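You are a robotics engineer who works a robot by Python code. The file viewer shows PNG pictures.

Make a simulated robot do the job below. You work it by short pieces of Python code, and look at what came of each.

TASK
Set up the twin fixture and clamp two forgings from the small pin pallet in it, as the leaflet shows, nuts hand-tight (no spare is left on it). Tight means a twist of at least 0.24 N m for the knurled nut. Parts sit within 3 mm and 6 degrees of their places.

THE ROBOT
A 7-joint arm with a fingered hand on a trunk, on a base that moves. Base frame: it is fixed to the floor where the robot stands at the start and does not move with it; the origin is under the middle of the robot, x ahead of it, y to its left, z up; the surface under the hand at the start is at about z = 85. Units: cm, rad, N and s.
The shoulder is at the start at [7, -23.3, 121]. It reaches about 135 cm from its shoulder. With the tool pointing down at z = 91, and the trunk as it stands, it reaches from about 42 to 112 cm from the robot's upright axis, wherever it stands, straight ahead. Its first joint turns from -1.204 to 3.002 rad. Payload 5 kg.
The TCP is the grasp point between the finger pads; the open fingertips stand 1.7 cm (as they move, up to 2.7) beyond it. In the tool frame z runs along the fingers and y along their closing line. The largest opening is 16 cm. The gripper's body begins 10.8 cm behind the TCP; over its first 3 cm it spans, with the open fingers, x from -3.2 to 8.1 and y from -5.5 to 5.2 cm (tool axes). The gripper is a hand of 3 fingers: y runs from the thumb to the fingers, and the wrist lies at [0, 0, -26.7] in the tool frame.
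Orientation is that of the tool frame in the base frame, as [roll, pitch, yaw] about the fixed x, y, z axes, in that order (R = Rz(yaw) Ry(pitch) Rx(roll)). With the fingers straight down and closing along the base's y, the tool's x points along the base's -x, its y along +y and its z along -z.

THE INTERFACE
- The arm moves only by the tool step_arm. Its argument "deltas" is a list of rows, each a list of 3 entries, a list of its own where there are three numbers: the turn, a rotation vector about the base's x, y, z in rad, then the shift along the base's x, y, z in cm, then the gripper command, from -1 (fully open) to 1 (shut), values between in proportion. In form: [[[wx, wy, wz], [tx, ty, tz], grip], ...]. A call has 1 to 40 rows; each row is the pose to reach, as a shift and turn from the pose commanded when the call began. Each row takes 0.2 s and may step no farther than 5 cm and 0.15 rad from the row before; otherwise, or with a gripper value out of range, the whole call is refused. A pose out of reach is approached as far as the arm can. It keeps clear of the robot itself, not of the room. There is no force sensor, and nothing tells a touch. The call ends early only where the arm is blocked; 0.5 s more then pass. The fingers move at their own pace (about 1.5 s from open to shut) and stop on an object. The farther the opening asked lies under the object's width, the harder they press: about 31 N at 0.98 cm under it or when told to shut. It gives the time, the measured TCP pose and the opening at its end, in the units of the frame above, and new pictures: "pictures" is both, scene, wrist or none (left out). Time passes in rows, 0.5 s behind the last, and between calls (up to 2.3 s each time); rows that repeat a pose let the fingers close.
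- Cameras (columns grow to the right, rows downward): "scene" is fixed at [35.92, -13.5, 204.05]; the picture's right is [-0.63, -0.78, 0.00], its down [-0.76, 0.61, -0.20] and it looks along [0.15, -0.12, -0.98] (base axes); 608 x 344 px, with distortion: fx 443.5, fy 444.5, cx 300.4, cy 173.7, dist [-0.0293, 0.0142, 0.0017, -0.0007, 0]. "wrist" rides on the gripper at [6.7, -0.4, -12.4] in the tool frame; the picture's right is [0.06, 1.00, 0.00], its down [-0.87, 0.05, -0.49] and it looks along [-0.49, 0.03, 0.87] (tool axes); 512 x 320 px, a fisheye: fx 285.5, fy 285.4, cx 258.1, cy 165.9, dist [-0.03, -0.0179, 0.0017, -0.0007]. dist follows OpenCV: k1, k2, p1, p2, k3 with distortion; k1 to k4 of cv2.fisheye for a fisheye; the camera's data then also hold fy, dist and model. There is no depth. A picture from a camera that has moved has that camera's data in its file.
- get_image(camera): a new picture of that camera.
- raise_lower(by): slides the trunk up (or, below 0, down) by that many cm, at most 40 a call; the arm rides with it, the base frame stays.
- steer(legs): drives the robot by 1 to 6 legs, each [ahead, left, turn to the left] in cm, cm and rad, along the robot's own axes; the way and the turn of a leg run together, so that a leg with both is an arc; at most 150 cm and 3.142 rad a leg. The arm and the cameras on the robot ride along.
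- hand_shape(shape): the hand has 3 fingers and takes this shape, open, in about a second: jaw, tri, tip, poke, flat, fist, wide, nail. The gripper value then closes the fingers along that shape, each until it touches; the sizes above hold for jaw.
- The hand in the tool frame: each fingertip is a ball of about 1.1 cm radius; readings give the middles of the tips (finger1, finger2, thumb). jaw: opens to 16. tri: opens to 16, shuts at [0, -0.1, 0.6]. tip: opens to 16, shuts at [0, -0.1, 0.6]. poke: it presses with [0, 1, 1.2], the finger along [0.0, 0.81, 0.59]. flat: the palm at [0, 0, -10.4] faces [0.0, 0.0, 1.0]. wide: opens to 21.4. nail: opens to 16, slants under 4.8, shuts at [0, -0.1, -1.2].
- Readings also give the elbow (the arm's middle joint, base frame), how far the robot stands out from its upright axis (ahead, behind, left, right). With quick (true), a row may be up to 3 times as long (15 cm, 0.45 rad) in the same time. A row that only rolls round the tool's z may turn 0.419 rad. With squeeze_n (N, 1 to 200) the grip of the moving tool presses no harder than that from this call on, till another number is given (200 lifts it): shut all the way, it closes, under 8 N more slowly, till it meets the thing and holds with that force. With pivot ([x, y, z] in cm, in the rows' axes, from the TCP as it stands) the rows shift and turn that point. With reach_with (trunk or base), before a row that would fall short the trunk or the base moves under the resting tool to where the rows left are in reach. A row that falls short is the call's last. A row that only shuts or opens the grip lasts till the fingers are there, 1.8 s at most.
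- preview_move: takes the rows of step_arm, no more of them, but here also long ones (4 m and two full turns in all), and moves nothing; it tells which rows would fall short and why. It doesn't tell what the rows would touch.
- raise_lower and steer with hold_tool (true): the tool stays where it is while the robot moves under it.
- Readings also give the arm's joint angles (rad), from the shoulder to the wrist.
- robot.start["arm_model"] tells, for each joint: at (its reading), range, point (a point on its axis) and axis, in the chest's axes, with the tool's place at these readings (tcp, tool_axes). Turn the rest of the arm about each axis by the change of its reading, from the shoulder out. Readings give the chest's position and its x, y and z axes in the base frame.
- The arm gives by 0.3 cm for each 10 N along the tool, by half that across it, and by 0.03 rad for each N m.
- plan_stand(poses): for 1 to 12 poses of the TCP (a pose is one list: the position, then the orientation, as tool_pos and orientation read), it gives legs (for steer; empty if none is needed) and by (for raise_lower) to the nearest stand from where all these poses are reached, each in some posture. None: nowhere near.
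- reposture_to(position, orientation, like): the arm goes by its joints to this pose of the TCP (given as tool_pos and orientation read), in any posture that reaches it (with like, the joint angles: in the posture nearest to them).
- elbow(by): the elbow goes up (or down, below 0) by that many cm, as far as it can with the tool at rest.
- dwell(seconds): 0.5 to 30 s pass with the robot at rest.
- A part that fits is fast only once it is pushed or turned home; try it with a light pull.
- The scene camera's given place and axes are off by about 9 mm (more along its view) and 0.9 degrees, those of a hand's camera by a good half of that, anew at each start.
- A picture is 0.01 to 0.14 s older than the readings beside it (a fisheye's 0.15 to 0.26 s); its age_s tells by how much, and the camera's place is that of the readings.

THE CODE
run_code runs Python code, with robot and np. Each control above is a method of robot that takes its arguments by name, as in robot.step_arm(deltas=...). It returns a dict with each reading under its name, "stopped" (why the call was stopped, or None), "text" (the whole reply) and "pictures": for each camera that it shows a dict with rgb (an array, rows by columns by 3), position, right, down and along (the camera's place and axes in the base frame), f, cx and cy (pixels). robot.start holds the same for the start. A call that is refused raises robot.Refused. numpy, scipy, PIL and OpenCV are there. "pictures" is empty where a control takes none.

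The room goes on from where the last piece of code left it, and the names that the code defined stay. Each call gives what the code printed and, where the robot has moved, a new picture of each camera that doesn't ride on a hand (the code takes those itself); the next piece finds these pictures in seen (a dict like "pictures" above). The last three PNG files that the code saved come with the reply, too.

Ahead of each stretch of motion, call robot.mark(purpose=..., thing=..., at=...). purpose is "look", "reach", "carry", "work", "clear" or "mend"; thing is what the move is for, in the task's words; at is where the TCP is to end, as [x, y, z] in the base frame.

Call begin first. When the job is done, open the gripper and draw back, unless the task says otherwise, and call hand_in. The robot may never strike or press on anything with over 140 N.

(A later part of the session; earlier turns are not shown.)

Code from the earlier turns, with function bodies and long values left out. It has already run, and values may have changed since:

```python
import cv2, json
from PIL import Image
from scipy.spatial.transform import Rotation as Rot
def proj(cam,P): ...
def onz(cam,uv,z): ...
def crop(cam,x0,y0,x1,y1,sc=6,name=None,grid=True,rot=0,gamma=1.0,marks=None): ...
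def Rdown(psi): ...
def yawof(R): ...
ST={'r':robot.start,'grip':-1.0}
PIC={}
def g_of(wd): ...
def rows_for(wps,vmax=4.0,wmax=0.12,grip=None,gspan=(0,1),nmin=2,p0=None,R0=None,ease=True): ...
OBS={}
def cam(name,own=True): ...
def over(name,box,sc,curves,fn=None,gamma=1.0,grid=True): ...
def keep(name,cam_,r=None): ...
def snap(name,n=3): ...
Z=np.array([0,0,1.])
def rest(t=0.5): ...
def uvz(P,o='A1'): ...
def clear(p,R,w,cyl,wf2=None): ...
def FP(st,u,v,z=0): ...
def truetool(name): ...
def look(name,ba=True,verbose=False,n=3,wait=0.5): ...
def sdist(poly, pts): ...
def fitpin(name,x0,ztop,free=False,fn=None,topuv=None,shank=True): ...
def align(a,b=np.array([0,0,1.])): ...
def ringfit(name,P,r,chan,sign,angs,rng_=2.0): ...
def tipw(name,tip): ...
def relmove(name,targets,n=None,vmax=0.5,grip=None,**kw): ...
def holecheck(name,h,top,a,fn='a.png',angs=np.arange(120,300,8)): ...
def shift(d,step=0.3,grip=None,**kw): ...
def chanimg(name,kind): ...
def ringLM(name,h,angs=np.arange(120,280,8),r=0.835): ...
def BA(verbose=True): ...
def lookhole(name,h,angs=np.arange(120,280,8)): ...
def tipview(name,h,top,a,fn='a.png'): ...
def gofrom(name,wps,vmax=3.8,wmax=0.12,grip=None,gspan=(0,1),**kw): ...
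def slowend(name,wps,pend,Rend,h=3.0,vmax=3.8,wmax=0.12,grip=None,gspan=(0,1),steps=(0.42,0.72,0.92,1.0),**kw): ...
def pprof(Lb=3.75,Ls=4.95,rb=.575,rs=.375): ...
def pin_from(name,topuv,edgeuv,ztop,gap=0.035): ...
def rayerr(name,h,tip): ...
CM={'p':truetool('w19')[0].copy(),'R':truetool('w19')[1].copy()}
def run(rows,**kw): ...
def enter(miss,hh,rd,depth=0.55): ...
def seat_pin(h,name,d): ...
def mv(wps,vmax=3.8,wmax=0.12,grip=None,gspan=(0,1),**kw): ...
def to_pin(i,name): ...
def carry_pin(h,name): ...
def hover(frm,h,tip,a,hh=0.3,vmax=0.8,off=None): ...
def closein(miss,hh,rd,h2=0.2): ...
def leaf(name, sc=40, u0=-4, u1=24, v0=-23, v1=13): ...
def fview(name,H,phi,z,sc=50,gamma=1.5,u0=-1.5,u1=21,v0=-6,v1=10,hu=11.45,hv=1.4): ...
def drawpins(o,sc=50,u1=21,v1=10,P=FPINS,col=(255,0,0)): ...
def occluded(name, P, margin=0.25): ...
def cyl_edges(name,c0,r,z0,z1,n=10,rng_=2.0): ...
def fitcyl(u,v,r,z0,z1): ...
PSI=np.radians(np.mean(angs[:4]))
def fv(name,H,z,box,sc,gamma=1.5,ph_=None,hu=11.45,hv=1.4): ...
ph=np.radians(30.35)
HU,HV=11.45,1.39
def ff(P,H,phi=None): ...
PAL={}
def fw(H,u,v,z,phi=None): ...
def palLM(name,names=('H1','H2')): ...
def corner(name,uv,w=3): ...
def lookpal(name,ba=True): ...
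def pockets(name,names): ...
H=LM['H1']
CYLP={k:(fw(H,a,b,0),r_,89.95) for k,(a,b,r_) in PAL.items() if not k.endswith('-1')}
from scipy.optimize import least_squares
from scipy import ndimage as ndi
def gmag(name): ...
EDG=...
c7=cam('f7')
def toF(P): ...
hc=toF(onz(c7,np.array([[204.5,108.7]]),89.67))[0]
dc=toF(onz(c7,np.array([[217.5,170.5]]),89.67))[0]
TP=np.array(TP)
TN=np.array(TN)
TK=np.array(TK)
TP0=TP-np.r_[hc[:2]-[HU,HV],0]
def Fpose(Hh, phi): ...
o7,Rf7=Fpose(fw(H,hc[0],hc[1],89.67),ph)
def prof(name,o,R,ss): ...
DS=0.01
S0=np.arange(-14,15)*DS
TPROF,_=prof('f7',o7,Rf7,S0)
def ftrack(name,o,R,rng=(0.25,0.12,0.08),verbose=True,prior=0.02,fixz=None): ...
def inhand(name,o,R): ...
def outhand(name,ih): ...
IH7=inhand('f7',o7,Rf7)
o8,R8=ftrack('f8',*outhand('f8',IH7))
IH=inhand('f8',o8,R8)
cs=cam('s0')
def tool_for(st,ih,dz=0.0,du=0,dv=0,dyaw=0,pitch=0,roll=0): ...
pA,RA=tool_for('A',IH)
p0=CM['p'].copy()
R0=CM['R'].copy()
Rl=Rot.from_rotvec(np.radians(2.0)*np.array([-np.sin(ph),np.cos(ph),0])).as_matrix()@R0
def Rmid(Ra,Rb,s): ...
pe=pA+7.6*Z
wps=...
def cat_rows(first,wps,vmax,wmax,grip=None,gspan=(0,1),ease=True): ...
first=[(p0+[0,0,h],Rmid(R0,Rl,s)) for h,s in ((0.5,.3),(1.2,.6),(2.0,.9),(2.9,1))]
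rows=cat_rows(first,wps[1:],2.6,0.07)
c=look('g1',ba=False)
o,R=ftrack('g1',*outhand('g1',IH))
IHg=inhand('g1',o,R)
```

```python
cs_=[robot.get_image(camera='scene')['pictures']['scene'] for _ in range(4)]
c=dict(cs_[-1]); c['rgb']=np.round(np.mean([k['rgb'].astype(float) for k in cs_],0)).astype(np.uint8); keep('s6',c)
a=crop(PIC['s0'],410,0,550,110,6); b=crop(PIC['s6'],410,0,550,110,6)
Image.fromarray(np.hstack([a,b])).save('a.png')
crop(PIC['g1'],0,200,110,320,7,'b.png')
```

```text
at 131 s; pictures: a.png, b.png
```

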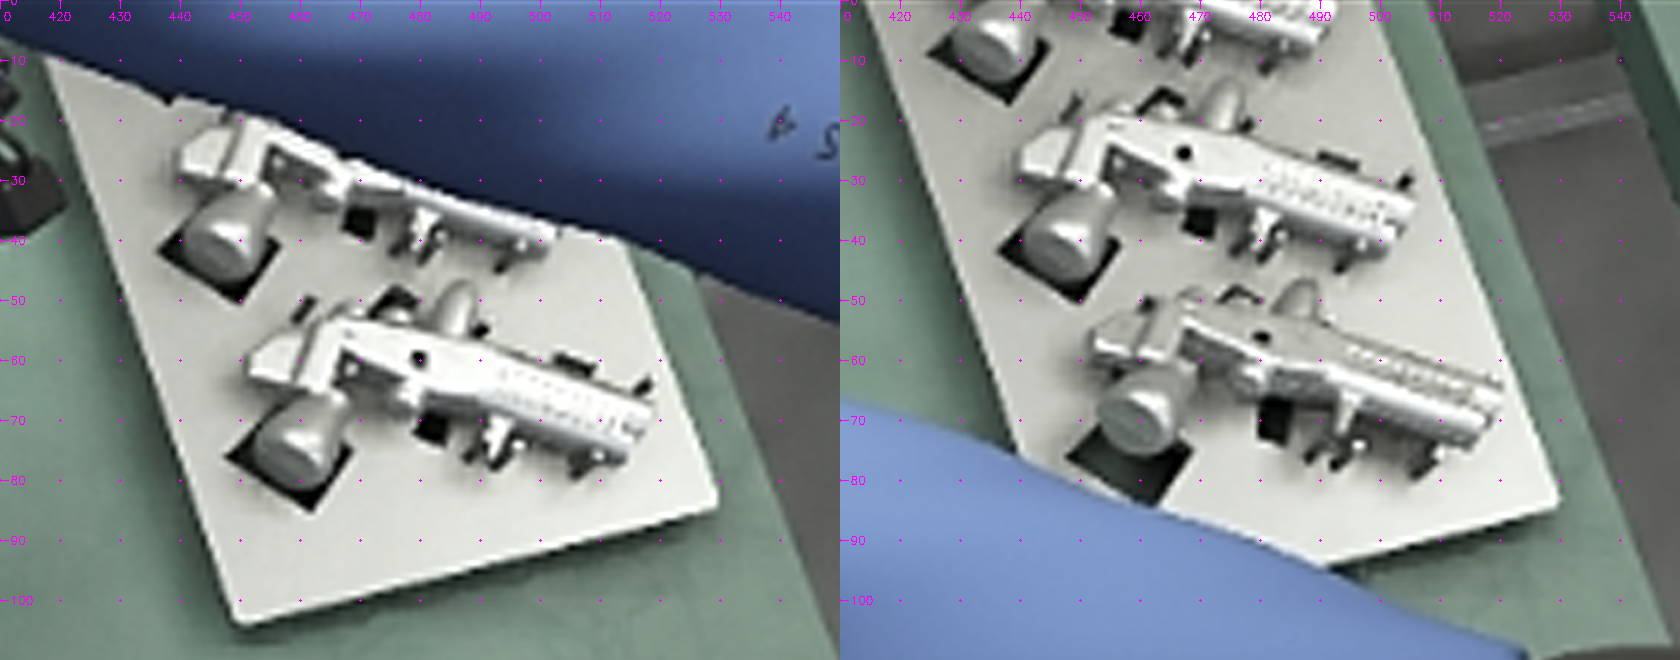

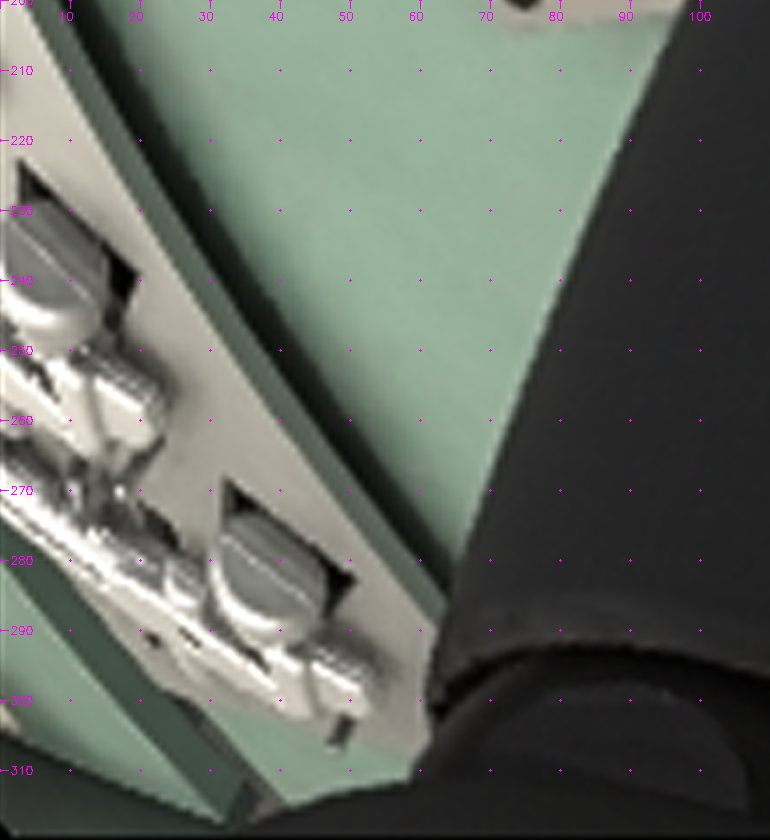

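```python
for k in [k for k in OBS if k[0]=='g1']: del OBS[k]
R1=Rdown(ph-np.radians(10)); p1=fw(H,8.5,9.0,101.5)
print(p1,uvz(p1))
robot.mark(purpose='mend',thing='forging 1',at=p1.tolist())
r=mv([(FP('A',13,-4,100.5),Rmid(CM['R'],R1,.15)),(FP('A',11.5,-25,102.5),Rmid(CM['R'],R1,.7)),(p1,R1)],grip=g_of(11.5),gspan=(0.1,0.8))
r=rest(0.5); c=snap('g2')
Image.fromarray(cv2.resize(c['rgb'],None,fx=2.5,fy=2.5,interpolation=cv2.INTER_CUBIC)).save('a.png')
```

```text
[ 41.99 -78.1  101.5 ] [  9.89 -46.82 101.5 ]
t 134.7 pos [41.98, -78.07, 101.68] yaw 20.26 tilt [ 0.01 -0.  ] w 11.19 stop None 
  tips [[1.49, 6.76, 0.58], [-1.56, 6.8, 0.62], [-0.05, -7.01, 0.54]] q [0.283, 2.26, -1.222, 1.379, -0.817, 0.791, -0.489]
  read-cmd [-0.01  0.03  0.18] [-0.02 -0.37 -0.09]
t 135.2 pos [42.02, -78.06, 101.71] yaw 20.26 tilt [0.01 0.  ] w 11.19 stop None 
  tips [[1.49, 6.76, 0.58], [-1.56, 6.8, 0.62], [-0.05, -7.01, 0.54]] q [0.281, 2.26, -1.22, 1.379, -0.817, 0.792, -0.489]
at 135 s; pictures: scene, a.png
```

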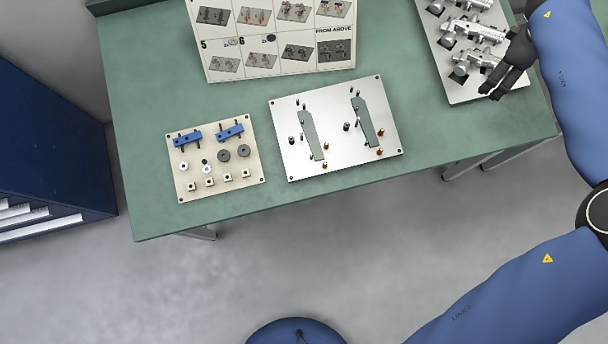

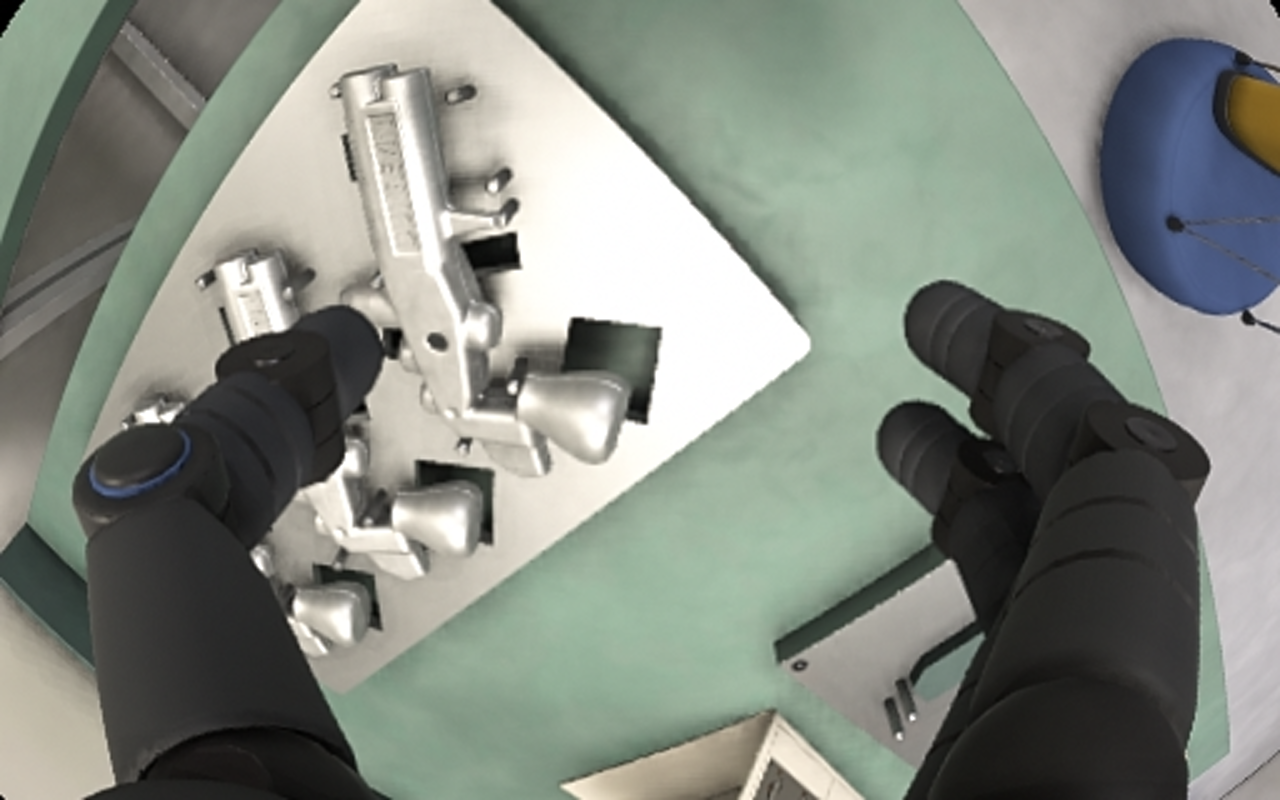

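```python
c=snap('g2',6)
crop(PIC['g2'],120,15,275,200,6,'a.png',gamma=1.5)
crop(PIC['f1'],120,15,300,215,5,'b.png',gamma=1.5)
crop(PIC['f2'],150,45,330,245,5,'c.png',gamma=1.5)
```

```text
at 135 s; pictures: a.png, b.png, c.png
```

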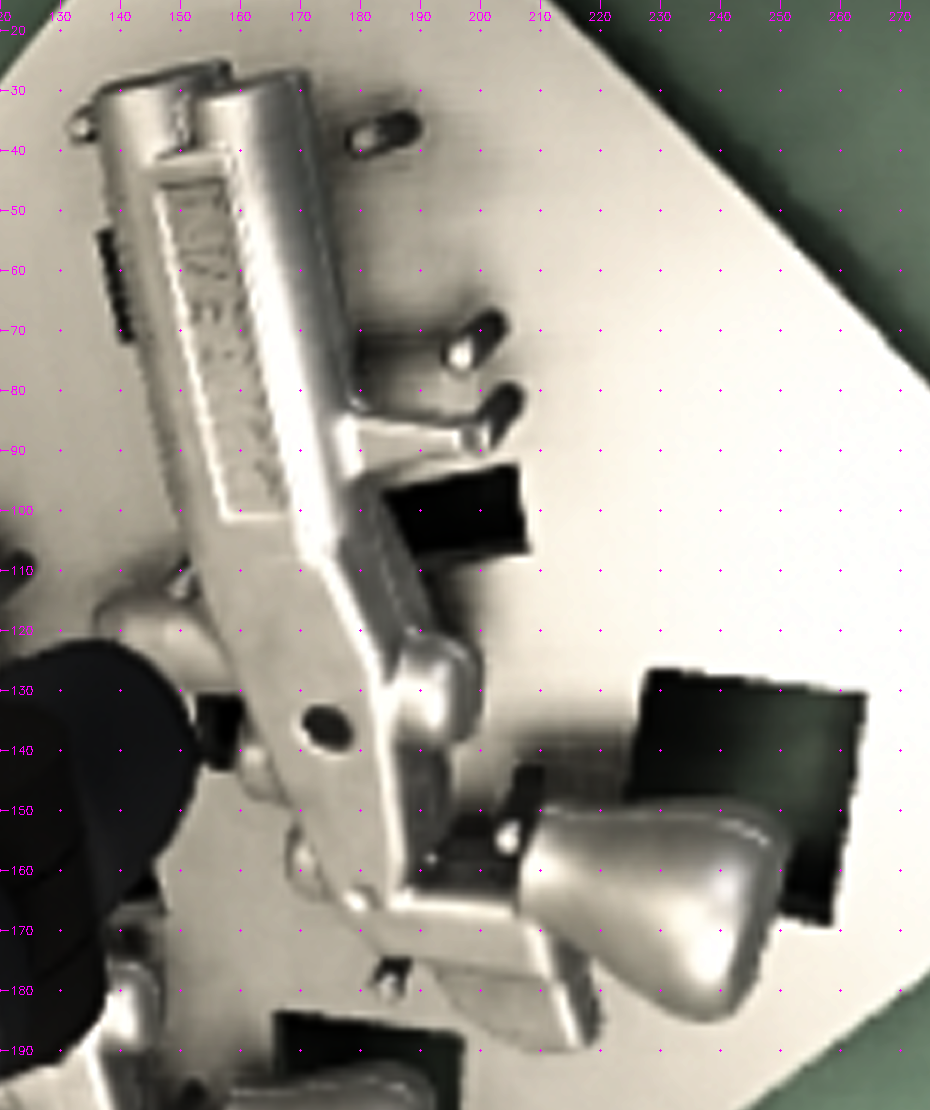

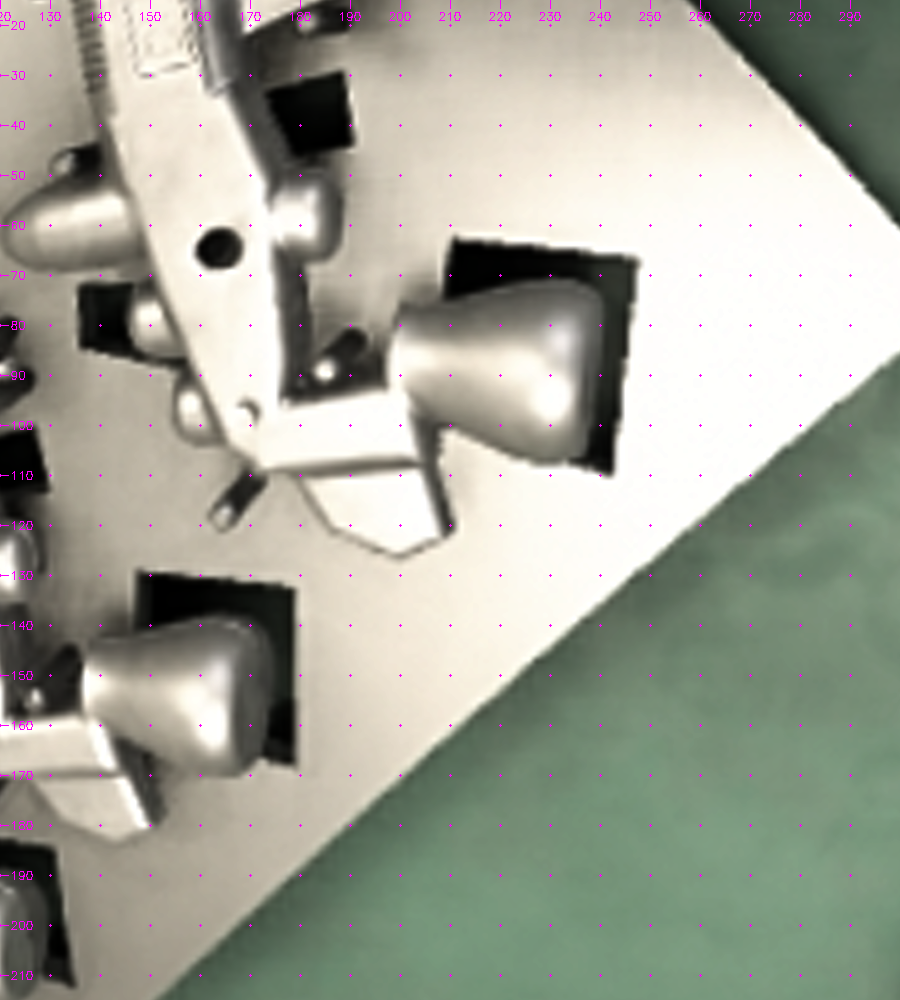

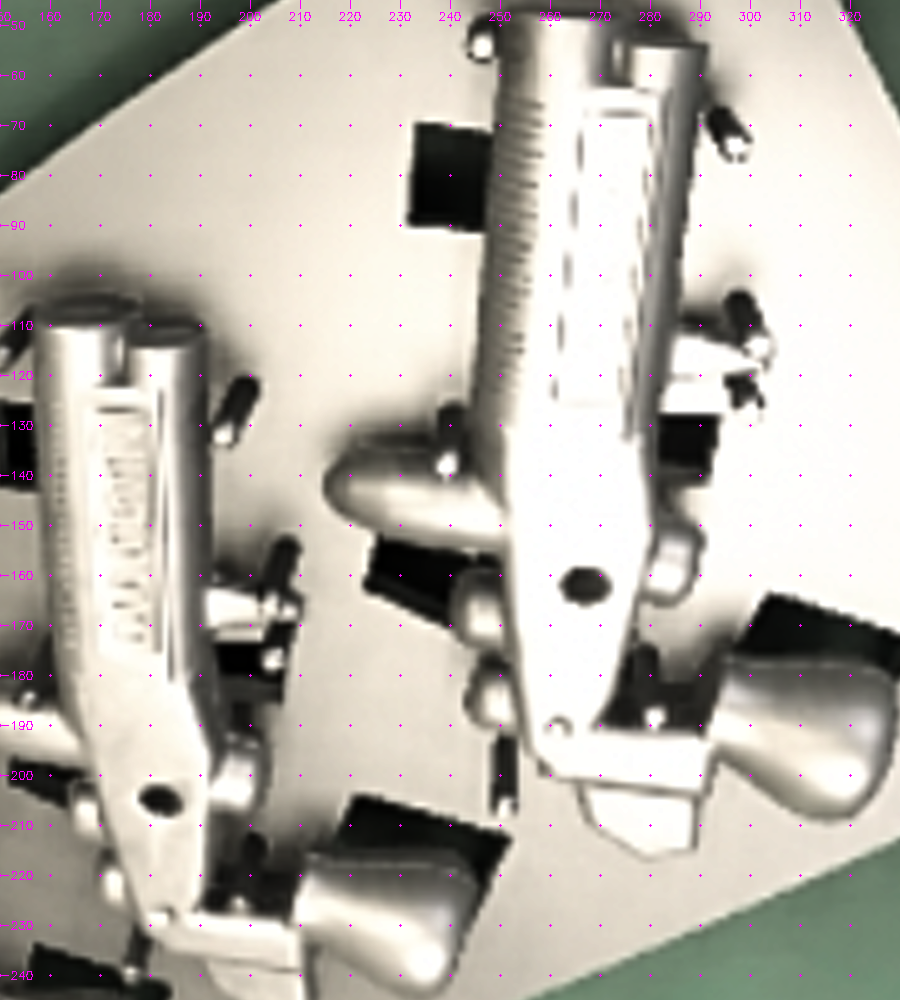

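```python
def fpt(name,uv,dz=0,HH=None):
    HH=H if HH is None else HH
    q=onz(cam(name),np.array([uv],float),89.67+dz)[0]; return np.r_[ff(q,HH),dz]
off=np.r_[hc[:2]-[HU,HV],0]
FT={'hole':np.array([HU,HV,0]),'dimple':dc-off,'plR':fpt('f7',(165.3,38.3))-off,'plL':fpt('f7',(189.3,31.3))-off,'notch':fpt('f7',(232,166))-off,'blk':fpt('f7',(282,185.2))-off,
    'finL':fpt('f7',(287,206.5),-0.62)-off,'plR0':fpt('f2',(266.7,67.0)),'plL0':fpt('f2',(279.5,67.5))}
for k,v in FT.items(): print(k,v.round(2))
print('f2 check',fpt('f2',(267.2,162)),fpt('f2',(261.3,190.5)))
obs={'hole':(174.3,136.3),'dimple':(179.8,164.6),'plR':(157.3,101.5),'plL':(168.5,101.3),'notch':(187,165),'blk':(211.5,178),'finL':(216,189),'plR0':(146,45.5),'plL0':(157.5,44.5)}
cg=cam('g2'); cs6=cam('s6'); sofs=np.array([479.7,59.7])-proj(cs6,H)[0]; print('scene offset',sofs)
oH,RH=Fpose(H,ph)
def posex(x):
    R=RH@Rot.from_euler('xyz',x[3:]).as_matrix(); return H+RH@x[:3]-R@np.array([HU,HV,0]),R
def res(x):
    o,R=posex(x)
    e=[(proj(cg,o+R@FT[k])[0]-v) for k,v in obs.items()]
    e.append(proj(cs6,o+R@FT['hole'])[0]+sofs-[480.2,56.2])
    return np.concatenate(e)
s=least_squares(res,np.array([0,-.5,1,0.3,0,0])); print(s.x[:3],np.degrees(s.x[3:])); print(s.fun.reshape(-1,2).round(1))
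oT,RT=posex(s.x)
def inH(P): return np.r_[ff(P,H),P[2]]
for k,q in {'fin tip':(10.3,-3.9,-1.1),'shank R rear':(0.8,0,-1.1),'shank R front':(8,0,-1.1),'shank L':(1.5,1.75,-1.1),'lug tip':(6.85,4.4,-1.1),'bulb end':(15.4,8.1,-1.1),'L boss':(11.1,3.6,-1.1),'boss1':(12.65,-1.2,-1.1),'boss2':(14.75,-.8,-1.1),'blk R':(16.2,.8,-1.1),'apex':(18.7,3.6,-1.1),'com':(10.1,2.1,-1.1)}.items(): print(k,inH(oT+RT@np.array(q)).round(2))
```

```text
hole [11.45  1.39  0.  ]
dimple [14.88  1.2   0.  ]
plR [7.67 0.38 0.  ]
plL [7.66 1.55 0.  ]
notch [14.75  2.01  0.  ]
blk [16.39  4.41  0.  ]
finL [18.38  4.49 -0.62]
plR0 [2.23 0.41 0.  ]
plL0 [2.16 1.5  0.  ]
f2 check [11.4   1.41  0.  ] [14.79  1.16  0.  ]
scene offset [ 0.11 -0.13]
[ 0.31 -0.78  0.67] [ 9.11  6.69 -3.51]
[[ 0.3  0.3]
 [ 0.2  0.3]
 [ 0.   0.3]
 [-0.2 -0.1]
 [-0.2 -0.7]
 [-0.4  0.2]
 [ 0.2 -0.2]
 [ 0.6  0.6]
 [-0.4 -0.8]
 [ 0.2 -0.4]]
fin tip [10.08 -4.34 88.53]
shank R rear [ 0.97  0.07 90.25]
shank R front [ 8.11 -0.36 89.41]
shank L [ 1.8   1.75 90.44]
lug tip [ 7.32  4.04 90.23]
bulb end [16.08  7.16 89.82]
L boss [11.47  2.99 89.61]
boss1 [12.63 -1.83 88.68]
boss2 [14.74 -1.56 88.5 ]
blk R [16.3  -0.07 88.58]
apex [19.    2.53 88.73]
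com [10.36  1.58 89.49]
at 135 s; pictures: none, as the robot has not moved
```

```python
cg=cam('g2')
for n,uv,z in [('pallet corner',(324,137),87.46),('pallet near edge',(197,1),87.46),('pallet far edge',(138,276),87.46),('fixture corner',(310.5,263),87.06),('fixture edge',(380,224),87.06)]:
    q=onz(cg,np.array([uv],float),z)[0]; print(n,uvz(q).round(2),inH(q).round(2))
cs=cam('s0')
for n,uv,z in [('fix nR',(403.5,153),87.06),('fix fR',(379.5,74),87.06),('fix nL',(289,182),87.06),('pal',(450.5,104),87.46),('pal2',(529.5,84),87.46),('table edge',(400,181),85.05),('table edge',(560,137),85.05)]:
    q=onz(cs,np.array([uv],float),z)[0]; print(n,uvz(q).round(2))
def grasp_from(o,R,T,B,sgnB=-1,zA=0.0):
    """T: thumb ball, B: the ball of the finger at tool x=1.5*sgnB; forging frame with z=0 at mid height; zA: other finger's height"""
    T=np.array(T,float);B=np.array(B,float); d=B-T; L=np.linalg.norm(d)
    def f(x):
        Rt=Rot.from_euler('xyz',x[3:6]).as_matrix()@np.diag([-1.,1,-1]); w=x[6]
        tT=x[:3]+Rt@[0,-1.14-w/2,0.5]; tB=x[:3]+Rt@[1.5*sgnB,1.03+w/2,0.6]; tA=x[:3]+Rt@[-1.5*sgnB,1.03+w/2,0.6]
        return np.r_[tT-T,tB-B,tA[2]-zA]
    s=least_squares(f,np.r_[(T+B)/2+[0,0,.55],0,0,np.arctan2(-d[0],d[1]),L-2.2]); x=s.x
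    Rt=Rot.from_euler('xyz',x[3:6]).as_matrix()@np.diag([-1.,1,-1]); A=x[:3]+Rt@[-1.5*sgnB,1.03+x[6]/2,0.6]
    pf=x[:3]+[0,0,-1.1]
    return o+R@pf,R@Rt,x[6],A,(pf,Rt)
pf_,Rf_,wf_,A_,GF=grasp_from(oT,RT,(7.5,-2.23,-0.1),(10.55,4.63,-0.1),-1,0.15)
print('tcp',inH(pf_).round(2),'yaw',np.degrees(yawof(Rf_)),'tilt',np.degrees(Rf_[:2,2]),'w',wf_,'A',A_.round(2))
for w in (wf_-.3,wf_,wf_+0.8,wf_+1.2):
    print(round(w,2),clear(pf_,Rf_,w,CYLP),[inH(pf_+Rf_@np.array(t)).round(2).tolist() for t in ([1.5,1.03+w/2,.6],[-1.5,1.03+w/2,.6],[0,-1.14-w/2,.5])])
```

```text
pallet corner [  8.25 -37.9   87.46] [14.81 15.51 87.46]
pallet near edge [  8.2  -57.    87.46] [-0.77  4.47 87.46]
pallet far edge [ 45.44 -37.63  87.46] [ 36.62 -14.62  87.46]
fixture corner [ 21.45 -22.09  87.06] [35.35 13.94 87.06]
fixture edge [  9.62 -21.36  87.06] [29.08 24.   87.06]
fix nR [ -1.82 -21.63  87.06]
fix fR [ 21.52 -21.66  87.06]
fix nL [-1.91 10.15 87.06]
pal [  8.17 -38.01  87.46]
pal2 [  8.36 -61.14  87.46]
table edge [ -8.67 -19.04  85.05]
table edge [ -7.72 -65.56  85.05]
tcp [ 8.62  0.9  90.09] yaw 12.941521018241456 tilt [-14.91   5.62] w 5.185412972770463 A [7.63 5.27 0.15]
4.89 (-0.21, 'lug20') [[8.13, 4.68, 90.4], [10.95, 3.92, 89.72], [7.47, -2.37, 89.04]]
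5.19 (-0.08, 'lug20') [[8.17, 4.82, 90.43], [10.99, 4.06, 89.74], [7.43, -2.51, 89.02]]
5.99 (0.28, 'lug20') [[8.29, 5.2, 90.49], [11.11, 4.43, 89.8], [7.31, -2.89, 88.95]]
6.39 (0.47, 'lug20') [[8.35, 5.39, 90.52], [11.17, 4.62, 89.84], [7.25, -3.08, 88.92]]
at 135 s; pictures: none, as the robot has not moved
```

```python
pf_,Rf_,wf_,A_,GF=grasp_from(oT,RT,(7.5,-2.23,0.05),(10.55,4.63,-0.1),-1,0.3)
print('tcp',inH(pf_).round(2),'yaw',np.degrees(yawof(Rf_)),'tilt',np.degrees(Rf_[:2,2]),'w',wf_)
hov=pf_+4.0*Z
robot.mark(purpose='mend',thing='forging 1',at=pf_.tolist())
r=mv([(pf_+7.5*Z+0.25*(CM['p']-pf_)*[1,1,0],Rmid(CM['R'],Rf_,.75)),(hov,Rf_)],vmax=2.8,wmax=0.1,grip=g_of(6.8),gspan=(0,0.7))
r=rest(0.5); c=snap('g3',5)
o3,R3=ftrack('g3',oT,RT,rng=(0.3,0.2,0.12,0.08))
print(inH(o3+R3@[HU,HV,0]),np.degrees(Rot.from_matrix(RH.T@R3).as_euler('xyz')))
Image.fromarray(cv2.resize(c['rgb'],None,fx=2.5,fy=2.5,interpolation=cv2.INTER_CUBIC)).save('a.png')
over('g3',np.array([150,20,380,280]),4.5,[proj(cam('g3'),q[None]@R3.T+o3) for q in list(FT.values())]+[(proj(cam('g3'),q[None]@RT.T+oT),1) for q in list(FT.values())],'b.png',gamma=1.3)
```

```text
tcp [ 8.66  0.88 90.19] yaw 12.928143133452652 tilt [-17.47   4.33] w 5.186942296416428
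t 137.9 pos [46.24, -85.01, 94.22] yaw 12.85 tilt [-0.3   0.08] w 6.77 stop None 
  tips [[1.47, 4.35, 0.62], [-1.51, 4.43, 0.52], [0.05, -4.66, 0.49]] q [-0.557, 2.005, -0.89, 0.803, -0.963, 1.21, -0.606]
  read-cmd [0.01 0.02 0.03] [ 0.31 -0.26 -0.13]
t 138.4 pos [46.24, -85.05, 94.21] yaw 12.85 tilt [-0.3   0.08] w 6.77 stop None 
  tips [[1.47, 4.35, 0.62], [-1.51, 4.43, 0.52], [0.05, -4.66, 0.49]] q [-0.559, 2.005, -0.89, 0.803, -0.963, 1.211, -0.606]
g3 n 84 / 107 rms 0.39 hole [ 48.78 -83.97  91.03] roll,pitch,yaw [12.9   9.23 28.11]
[11.4   0.51 91.03] [12.9   9.23 -2.24]
at 138 s; pictures: scene, a.png, b.png
```

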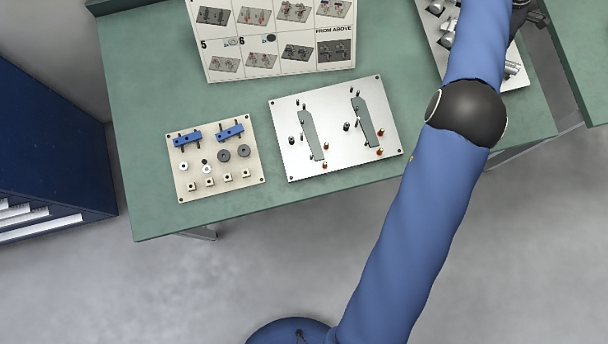

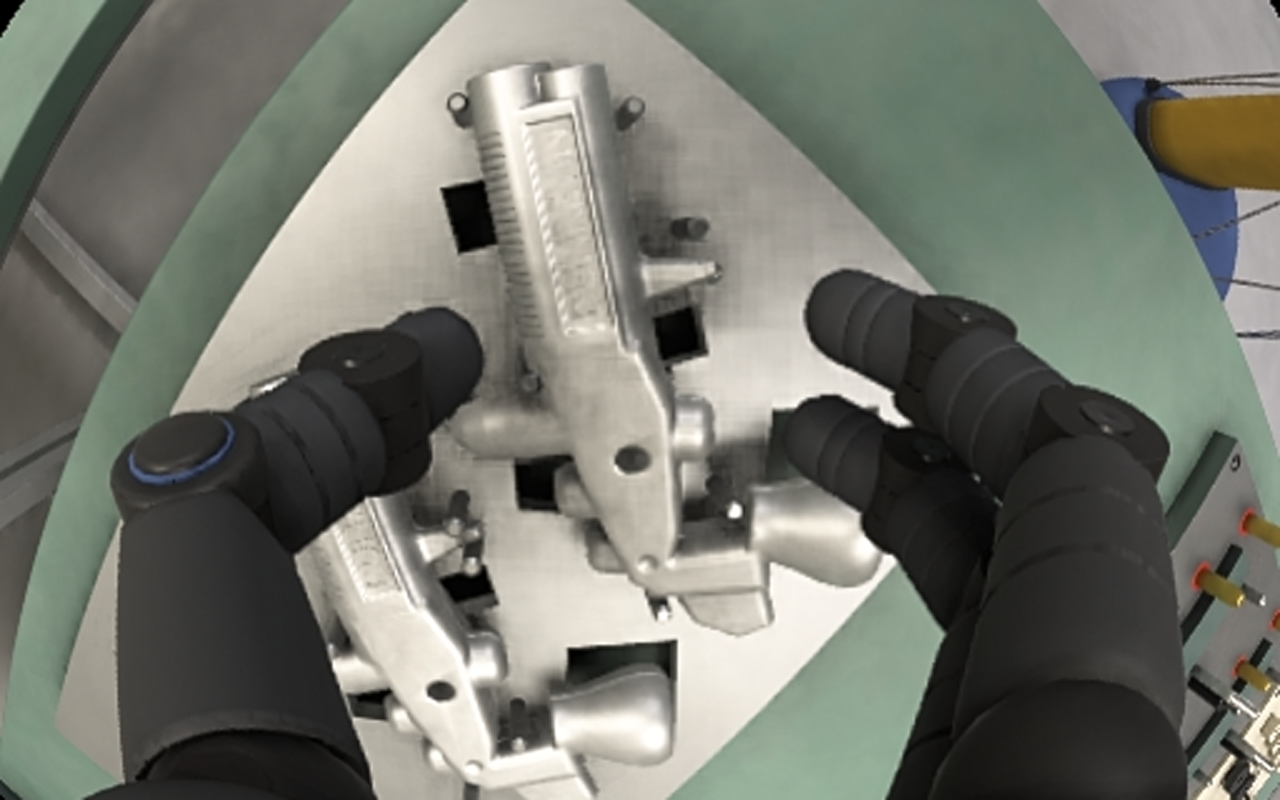

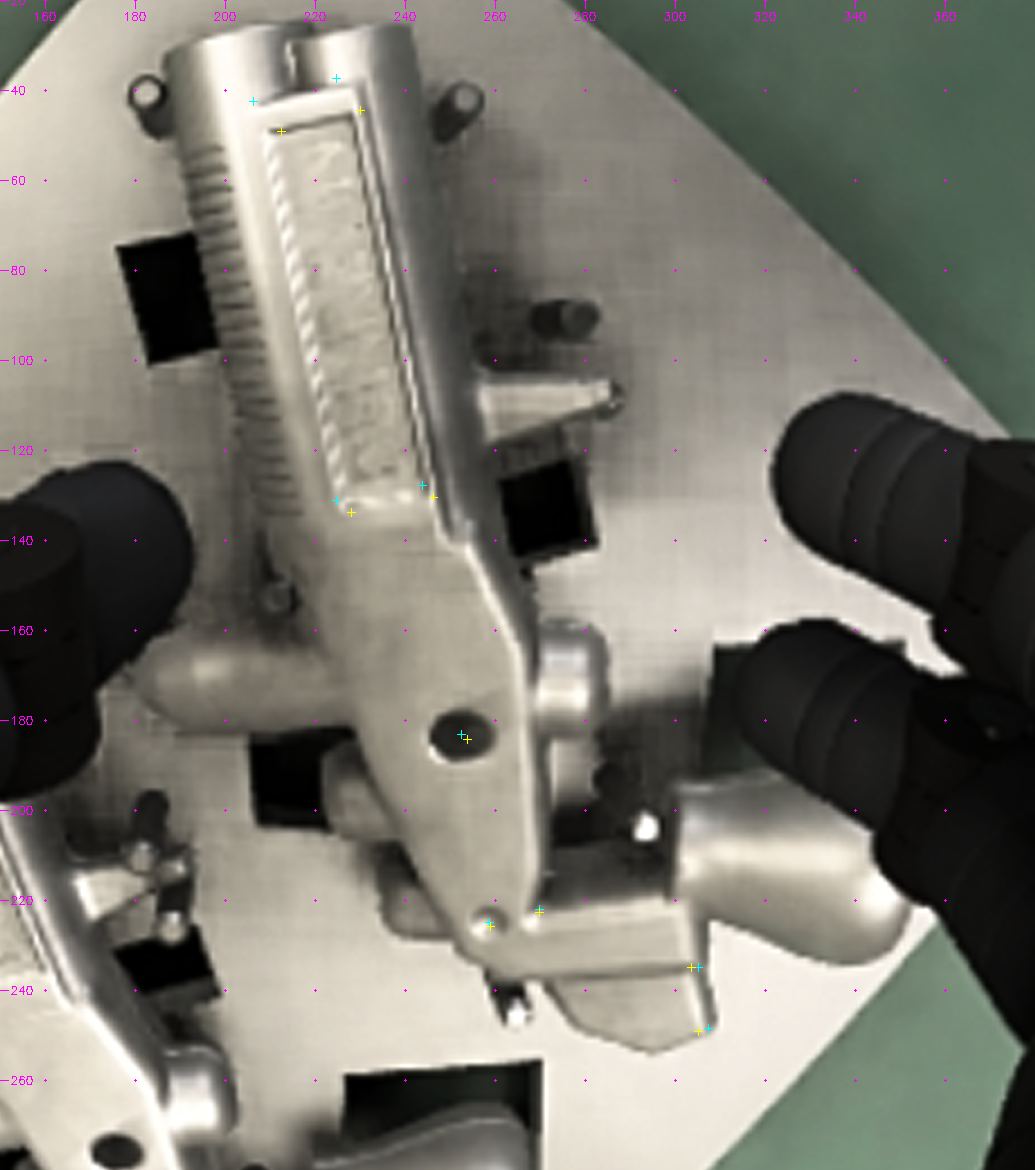

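```python
c3=cam('g3')
for k,uv in {'nr0':(182.3,40.5),'nl0':(253.5,42.3),'lug10':(278,90.5),'fin0':(211.7,153),'notch0':(293.3,204),'head0':(264.7,245)}.items():
    print(k,(inH(onz(c3,np.array([uv]),89.95)[0])[:2]-np.array(PAL[k][:2])).round(2))
obs3={'hole':(252.6,183.4),'dimple':(258.5,225),'plR':(227,133),'plL':(245,129.5),'plR0':(209.7,49.3),'plL0':(228.3,45.2),'notch':(269,223),'blk':(304,234.5),'finL':(307,249)}
def res(x):
    o,R=posex(x[:6]); F=dict(FT); F['plR0']=FT['plR0']+[x[6],x[7],0]; F['plL0']=FT['plL0']+[x[6],x[7],0]
    e=[(proj(cg,o+R@F[k])[0]-v) for k,v in obs.items()]+[(proj(c3,o+R@F[k]+x[8:11])[0]-v) for k,v in obs3.items()]
    e.append(proj(cs6,o+R@FT['hole'])[0]+sofs-[480.2,56.2]); e.append(x[6:8]/0.1); e.append(x[8:11]/0.08)
    return np.concatenate(e)
s=least_squares(res,np.r_[0.3,-.8,.7,0.16,0.12,-.06,np.zeros(5)]); print(s.x[:3],np.degrees(s.x[3:6]),s.x[6:]); print(s.fun[:38].reshape(-1,2).round(1).T)
oT,RT=posex(s.x[:6])
for k,q in {'fin tip':(10.3,-3.9,-1.1),'shank R rear':(0.8,0,-1.1),'shank R front':(8,0,-1.1),'lug tip':(6.85,4.4,-1.1),'L boss':(11.1,3.6,-1.1),'blk R':(16.2,.8,-1.1)}.items(): print(k,inH(oT+RT@np.array(q)).round(2))
# view on the forging's own mid plane
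def planeview(name,o,R,z,u0,u1,v0,v1,sc,gamma=1.3,marks=()):
    X=u1-np.arange(int((u1-u0)*sc))/sc; Y=v1-np.arange(int((v1-v0)*sc))/sc; XX,YY=np.meshgrid(X,Y,indexing='ij')
    P=np.stack([XX,YY,np.full_like(XX,z)],-1).reshape(-1,3)@R.T+o; uv=proj(cam(name),P).reshape(len(X),len(Y),2).astype(np.float32)
    im=cv2.remap(PIC[name]['rgb'],uv[...,0],uv[...,1],cv2.INTER_CUBIC); im=(255*(im/255.)**gamma).astype(np.uint8)
    for x in range(int(np.ceil(u0)),int(u1)+1):
        cv2.putText(im,str(x),(2,int((u1-x)*sc)+4),0,.38,(255,0,255),1)
        for y in range(int(np.ceil(v0)),int(v1)+1): cv2.circle(im,(int((v1-y)*sc),int((u1-x)*sc)),1,(255,0,255),-1)
    for y in range(int(np.ceil(v0)),int(v1)+1): cv2.putText(im,str(y),(int((v1-y)*sc)-6,12),0,.38,(255,0,255),1)
    for (a,b,r_) in marks: cv2.circle(im,(int(round((v1-b)*sc*8)),int(round((u1-a)*sc*8))),int(r_*sc*8),(255,40,40),1,cv2.LINE_AA,3)
    return im
Image.fromarray(planeview('g3',oT,RT,-1.1,-1,20,-5.5,9,52,marks=[(7.5,-2.23,1.15),(10.55,4.63,1.03),(7.63,5.27,1.03)])).save('a.png')
```

```text
nr0 [-0.04 -0.06]
nl0 [-0.03 -0.07]
lug10 [-0.06 -0.13]
fin0 [-0.02 -0.13]
notch0 [ 0.02 -0.06]
head0 [-0.03 -0.04]
[ 0.3  -0.8   0.62] [10.    5.77 -2.99] [ 0.02  0.   -0.03 -0.04  0.01]
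[[ 0.3  0.3 -0.  -0.4 -0.1 -0.4  0.5  0.5 -0.7  0.5  0.4 -0.1 -0.1  0.7 -0.6  0.6 -0.1 -1.1  0.1]
 [ 0.1  0.4 -0.  -0.5 -0.7  0.3  0.2  0.6 -0.8  0.1  0.4  0.1  0.2  0.3 -0.3 -0.8  0.1  0.2 -0.4]]
fin tip [10.14 -4.35 88.37]
shank R rear [ 0.97 -0.02 90.  ]
shank R front [ 8.13 -0.4  89.28]
lug tip [ 7.29  3.99 90.15]
L boss [11.45  2.98 89.59]
blk R [16.33 -0.04 88.59]
at 138 s; pictures: a.png
```

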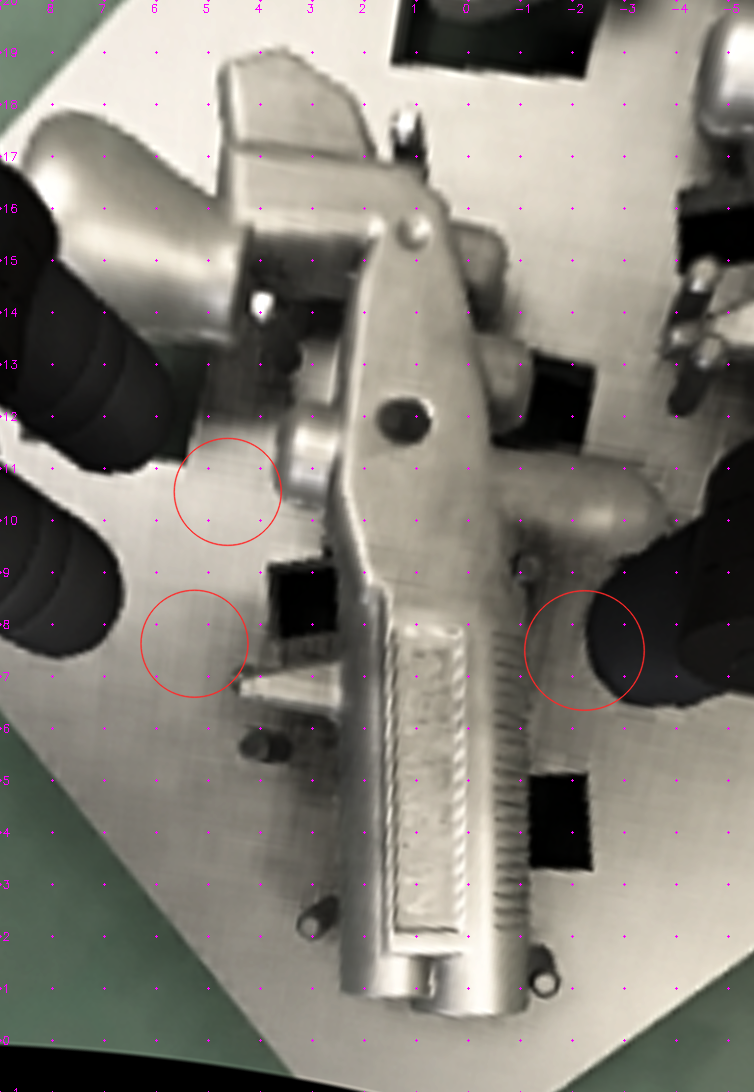

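```python
pf_,Rf_,wf_,A_,GF=grasp_from(oT,RT,(7.55,-2.23,0.05),(10.7,4.63,-0.1),-1,0.33)
print('tcp',inH(pf_).round(2),'w',wf_,A_,[clear(pf_,Rf_,w,CYLP) for w in (wf_,6.8)])
pc=pf_-0.08*Z
robot.mark(purpose='mend',thing='forging 1',at=pf_.tolist())
p0,R0=CM['p'].copy(),CM['R'].copy(); rv=Rot.from_matrix(Rf_@R0.T).as_rotvec(); d=pc-p0; g=ST['grip']
rows=[[(rv*min(1,2*s)).tolist(),(d*[min(1,2*s),min(1,2*s),s]).tolist(),g] for s in (0.2,0.47,0.72,0.89,0.97,1.0,1.0)]
rows.append([rv.tolist(),d.tolist(),1.0])
r=run(rows,squeeze_n=200); r=rest(0.6)
c=snap('g4',4); p,R=truetool('g4'); print('tips in forging frame',[(RT.T@(p+R@t-oT)+[0,0,1.1]).round(2).tolist() for t in c['tips']])
Image.fromarray(cv2.resize(c['rgb'],None,fx=2.5,fy=2.5,interpolation=cv2.INTER_CUBIC)).save('a.png')
over('g4',np.array([130,0,380,290]),4,[(proj(cam('g4'),q[None]@RT.T+oT),1) for q in list(FT.values())],'b.png',gamma=1.0)
```

```text
tcp [ 8.76  0.84 90.09] w 5.228959382282015 [7.81 5.31 0.33] [(0.04, 'lug20'), (0.38, 'nl1')]
t 141.3 pos [46.49, -85.1, 90.0] yaw 12.21 tilt [-0.31  0.09] w 4.78 stop None 
  tips [[1.43, 3.35, 0.74], [-1.47, 3.74, 0.62], [-0.02, -3.52, 0.48]] q [-0.639, 1.963, -0.822, 0.777, -0.92, 1.208, -0.559]
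  read-cmd [ 0.15 -0.08 -0.01] [-0.18 -0.05 -0.45]
t 141.9 pos [46.47, -84.97, 89.97] yaw 12.13 tilt [-0.31  0.1 ] w 4.68 stop None 
  tips [[1.55, 3.25, 0.55], [-1.43, 3.58, 0.63], [-0.02, -3.52, 0.48]] q [-0.648, 1.963, -0.822, 0.775, -0.918, 1.216, -0.557]
tips in forging frame [[7.85, 4.91, 0.29], [10.79, 4.53, -0.2], [7.74, -2.03, -0.03]]
at 142 s; pictures: scene, a.png, b.png
```

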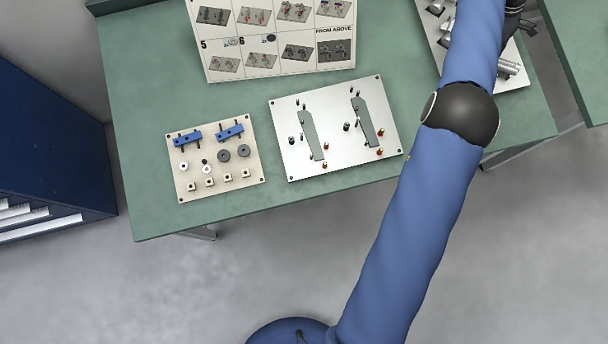

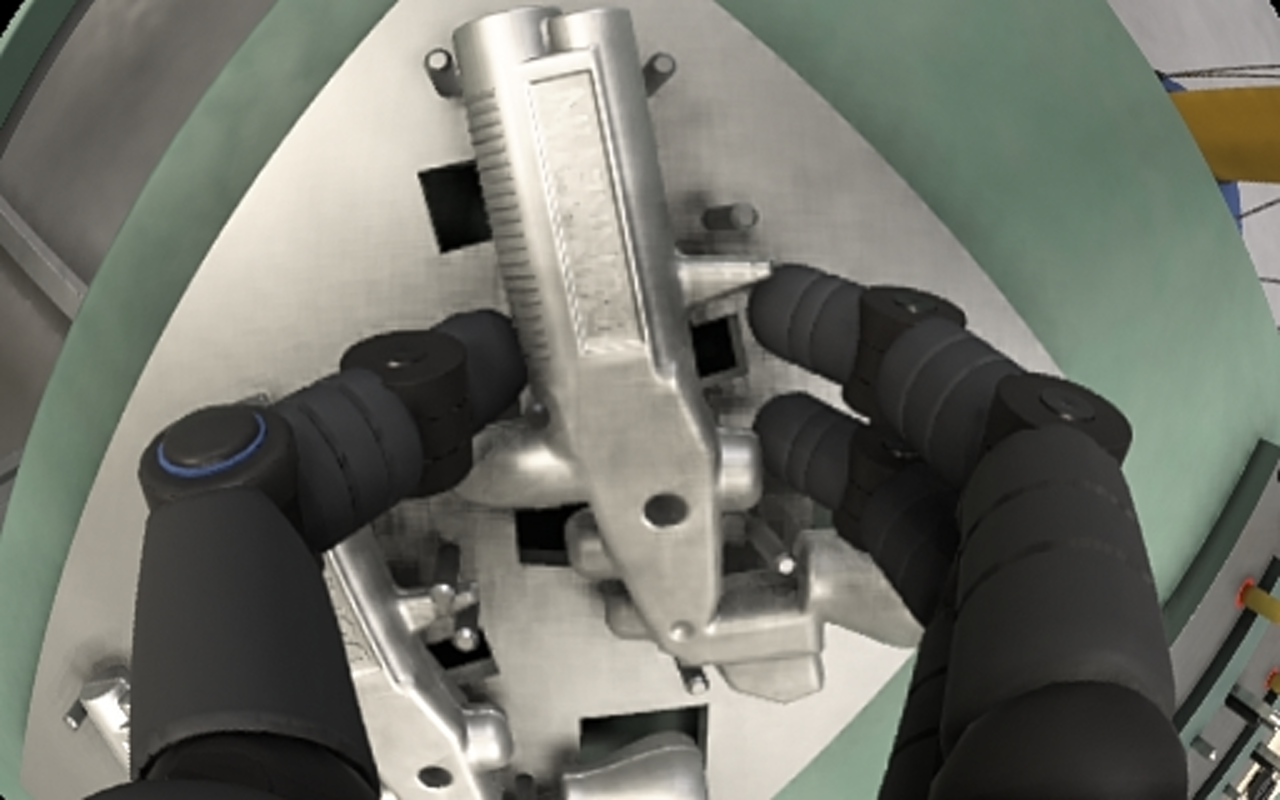

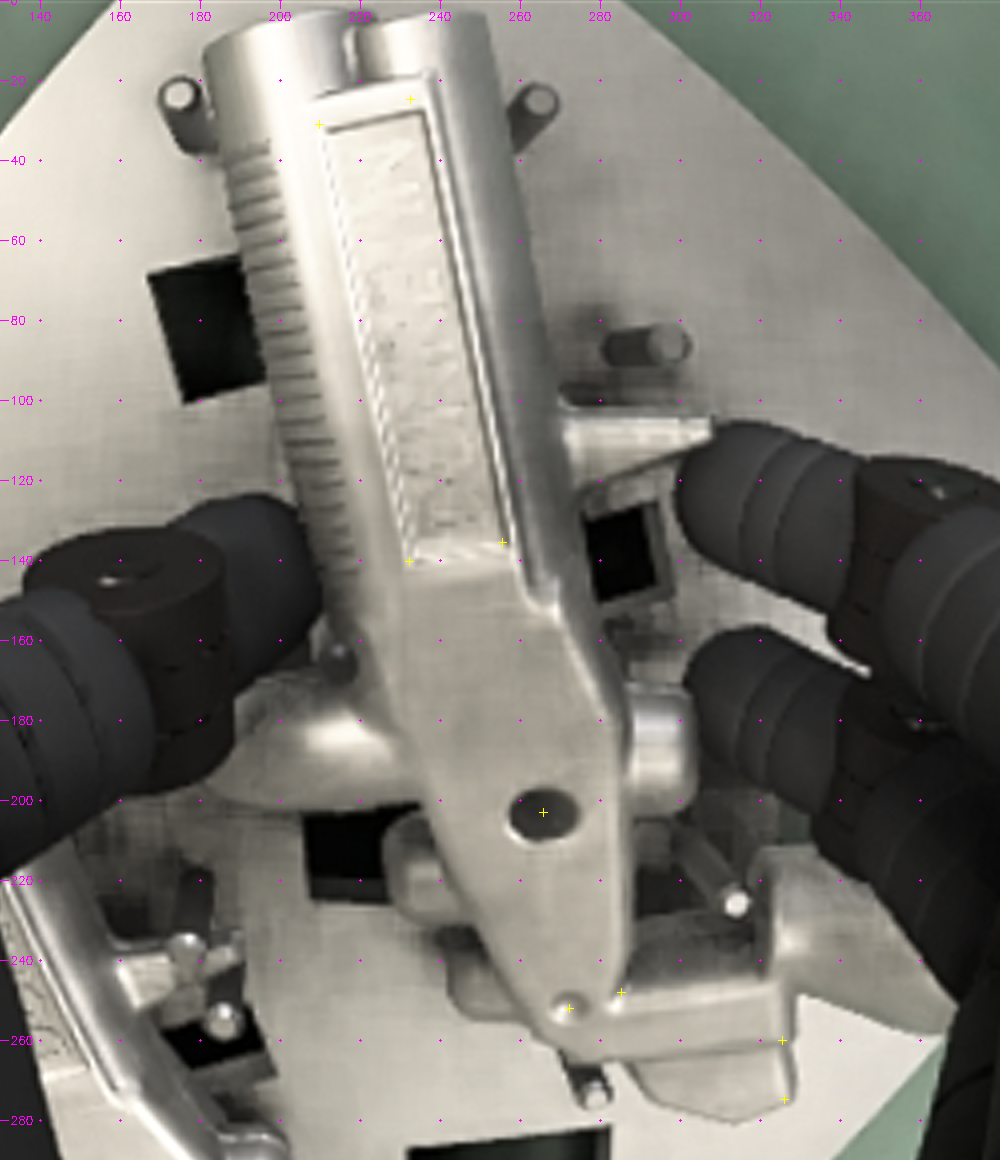

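```python
def pnp(name,ob,o,R,pw=(0.5,0.1)):
    c=cam(name); C=np.array([10,2,-1.1])
    def pose(x):
        dR=Rot.from_rotvec(x[3:]).as_matrix(); cw=o+R@C; return cw+x[:3]+dR@(o-cw),dR@R
    def f(x):
        o2,R2=pose(x); return np.r_[np.concatenate([proj(c,o2+R2@FT[k])[0]-v for k,v in ob.items()]),x[:3]/pw[0],x[3:]/pw[1]]
    s=least_squares(f,np.zeros(6)); print('pnp rms %.2f'%np.sqrt(np.mean(s.fun[:-6]**2)),s.x[:3].round(2),np.degrees(s.x[3:]).round(1)); return pose(s.x)
o4,R4=pnp('g4',{'hole':(266,203.3),'dimple':(272.3,251.5),'plR0':(211.3,33),'plL0':(235.8,27.5),'notch':(284.5,250),'blk':(326,260.5),'finL':(327.5,274),'plR':(232.5,140),'plL':(257,136)},oT,RT,(0.12,0.03))
TPL={'f7':(TP0.copy(),TN.copy(),TPROF.copy())}
def mk_template(name,o,R,extra=()):
    global TP0,TN,TPROF
    P,N=TPL['f7'][0].copy(),TPL['f7'][1].copy(); P=list(P);N=list(N)
    for a,b in extra:
        a=np.array(a,float);b=np.array(b,float);L=np.linalg.norm(b-a);t=(b-a)/L
        for s_ in np.linspace(0,1,max(2,int(L/0.25))): P.append(a+s_*(b-a)); N.append([-t[1],t[0],0])
    TP0=np.array(P);TN=np.array(N); TPROF,ok=prof(name,o,R,S0); ok&=np.abs(TPROF).max(1)>0.03
    TP0,TN,TPROF=TP0[ok],TN[ok],TPROF[ok]; TPL[name]=(TP0,TN,TPROF); print('template',ok.sum())
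def use_template(n):
    global TP0,TN,TPROF
    TP0,TN,TPROF=TPL[n]
EXTRA=[((2.2,.5,0),(2.2,1.45,0)),((2.3,1.53,0),(6.5,1.55,0)),((2.3,.38,0),(6.5,.38,0)),((1.85,.5,0),(1.85,1.5,0))]
mk_template('g4',o4,R4,EXTRA); IH4=inhand('g4',o4,R4)
uF=np.array([np.cos(ph),np.sin(ph),0]); vF=np.array([-np.sin(ph),np.cos(ph),0])
robot.mark(purpose='carry',thing='forging 1',at=(CM['p']+1.5*Z).tolist())
rows=[[[0,0,0],(a*uF+b*vF+h*Z).tolist(),1.0] for a,b,h in ((-0.02,0.1,0.4),(-0.05,0.25,0.8),(-0.08,0.35,1.2),(-0.1,0.4,1.5))]
r=run(rows); r=rest(0.5); c=snap('g5',4)
o5,R5_=ftrack('g5',*outhand('g5',IH4)); IH5=inhand('g5',o5,R5_)
def ihdiff(a,b): print('turn in hand',np.degrees(Rot.from_matrix(b[1]@a[1].T).as_rotvec()).round(2),'com shift',((b[0]+b[1]@[10.1,2.1,-1.1])-(a[0]+a[1]@[10.1,2.1,-1.1])).round(2))
ihdiff(IH4,IH5)
Image.fromarray(cv2.resize(c['rgb'],None,fx=2.5,fy=2.5,interpolation=cv2.INTER_CUBIC)).save('a.png')
```

```text
pnp rms 0.90 [ 0.04  0.08 -0.11] [ 0.5 -0.1 -0.3]
template 146
t 143.2 pos [46.16, -84.54, 91.21] yaw 12.61 tilt [-0.31  0.1 ] w 4.46 stop None 
  tips [[1.54, 2.89, 0.65], [-1.5, 3.68, 0.58], [0.02, -3.45, 0.47]] q [-0.586, 1.981, -0.859, 0.806, -0.939, 1.204, -0.581]
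  read-cmd [ 0.11  0.18 -0.3 ] [ 0.27 -0.05 -0.06]
t 143.7 pos [46.16, -84.54, 91.23] yaw 12.61 tilt [-0.31  0.1 ] w 4.43 stop None 
  tips [[1.54, 2.89, 0.65], [-1.5, 3.68, 0.58], [0.02, -3.45, 0.47]] q [-0.588, 1.981, -0.859, 0.806, -0.939, 1.204, -0.581]
g5 n 89 / 146 rms 0.45 hole [ 48.66 -83.06  91.31] roll,pitch,yaw [ 7.37  4.1  29.12]
turn in hand [ 3.15 -1.76 -1.27] com shift [-0.    0.03  0.19]
at 144 s; pictures: scene, a.png
```

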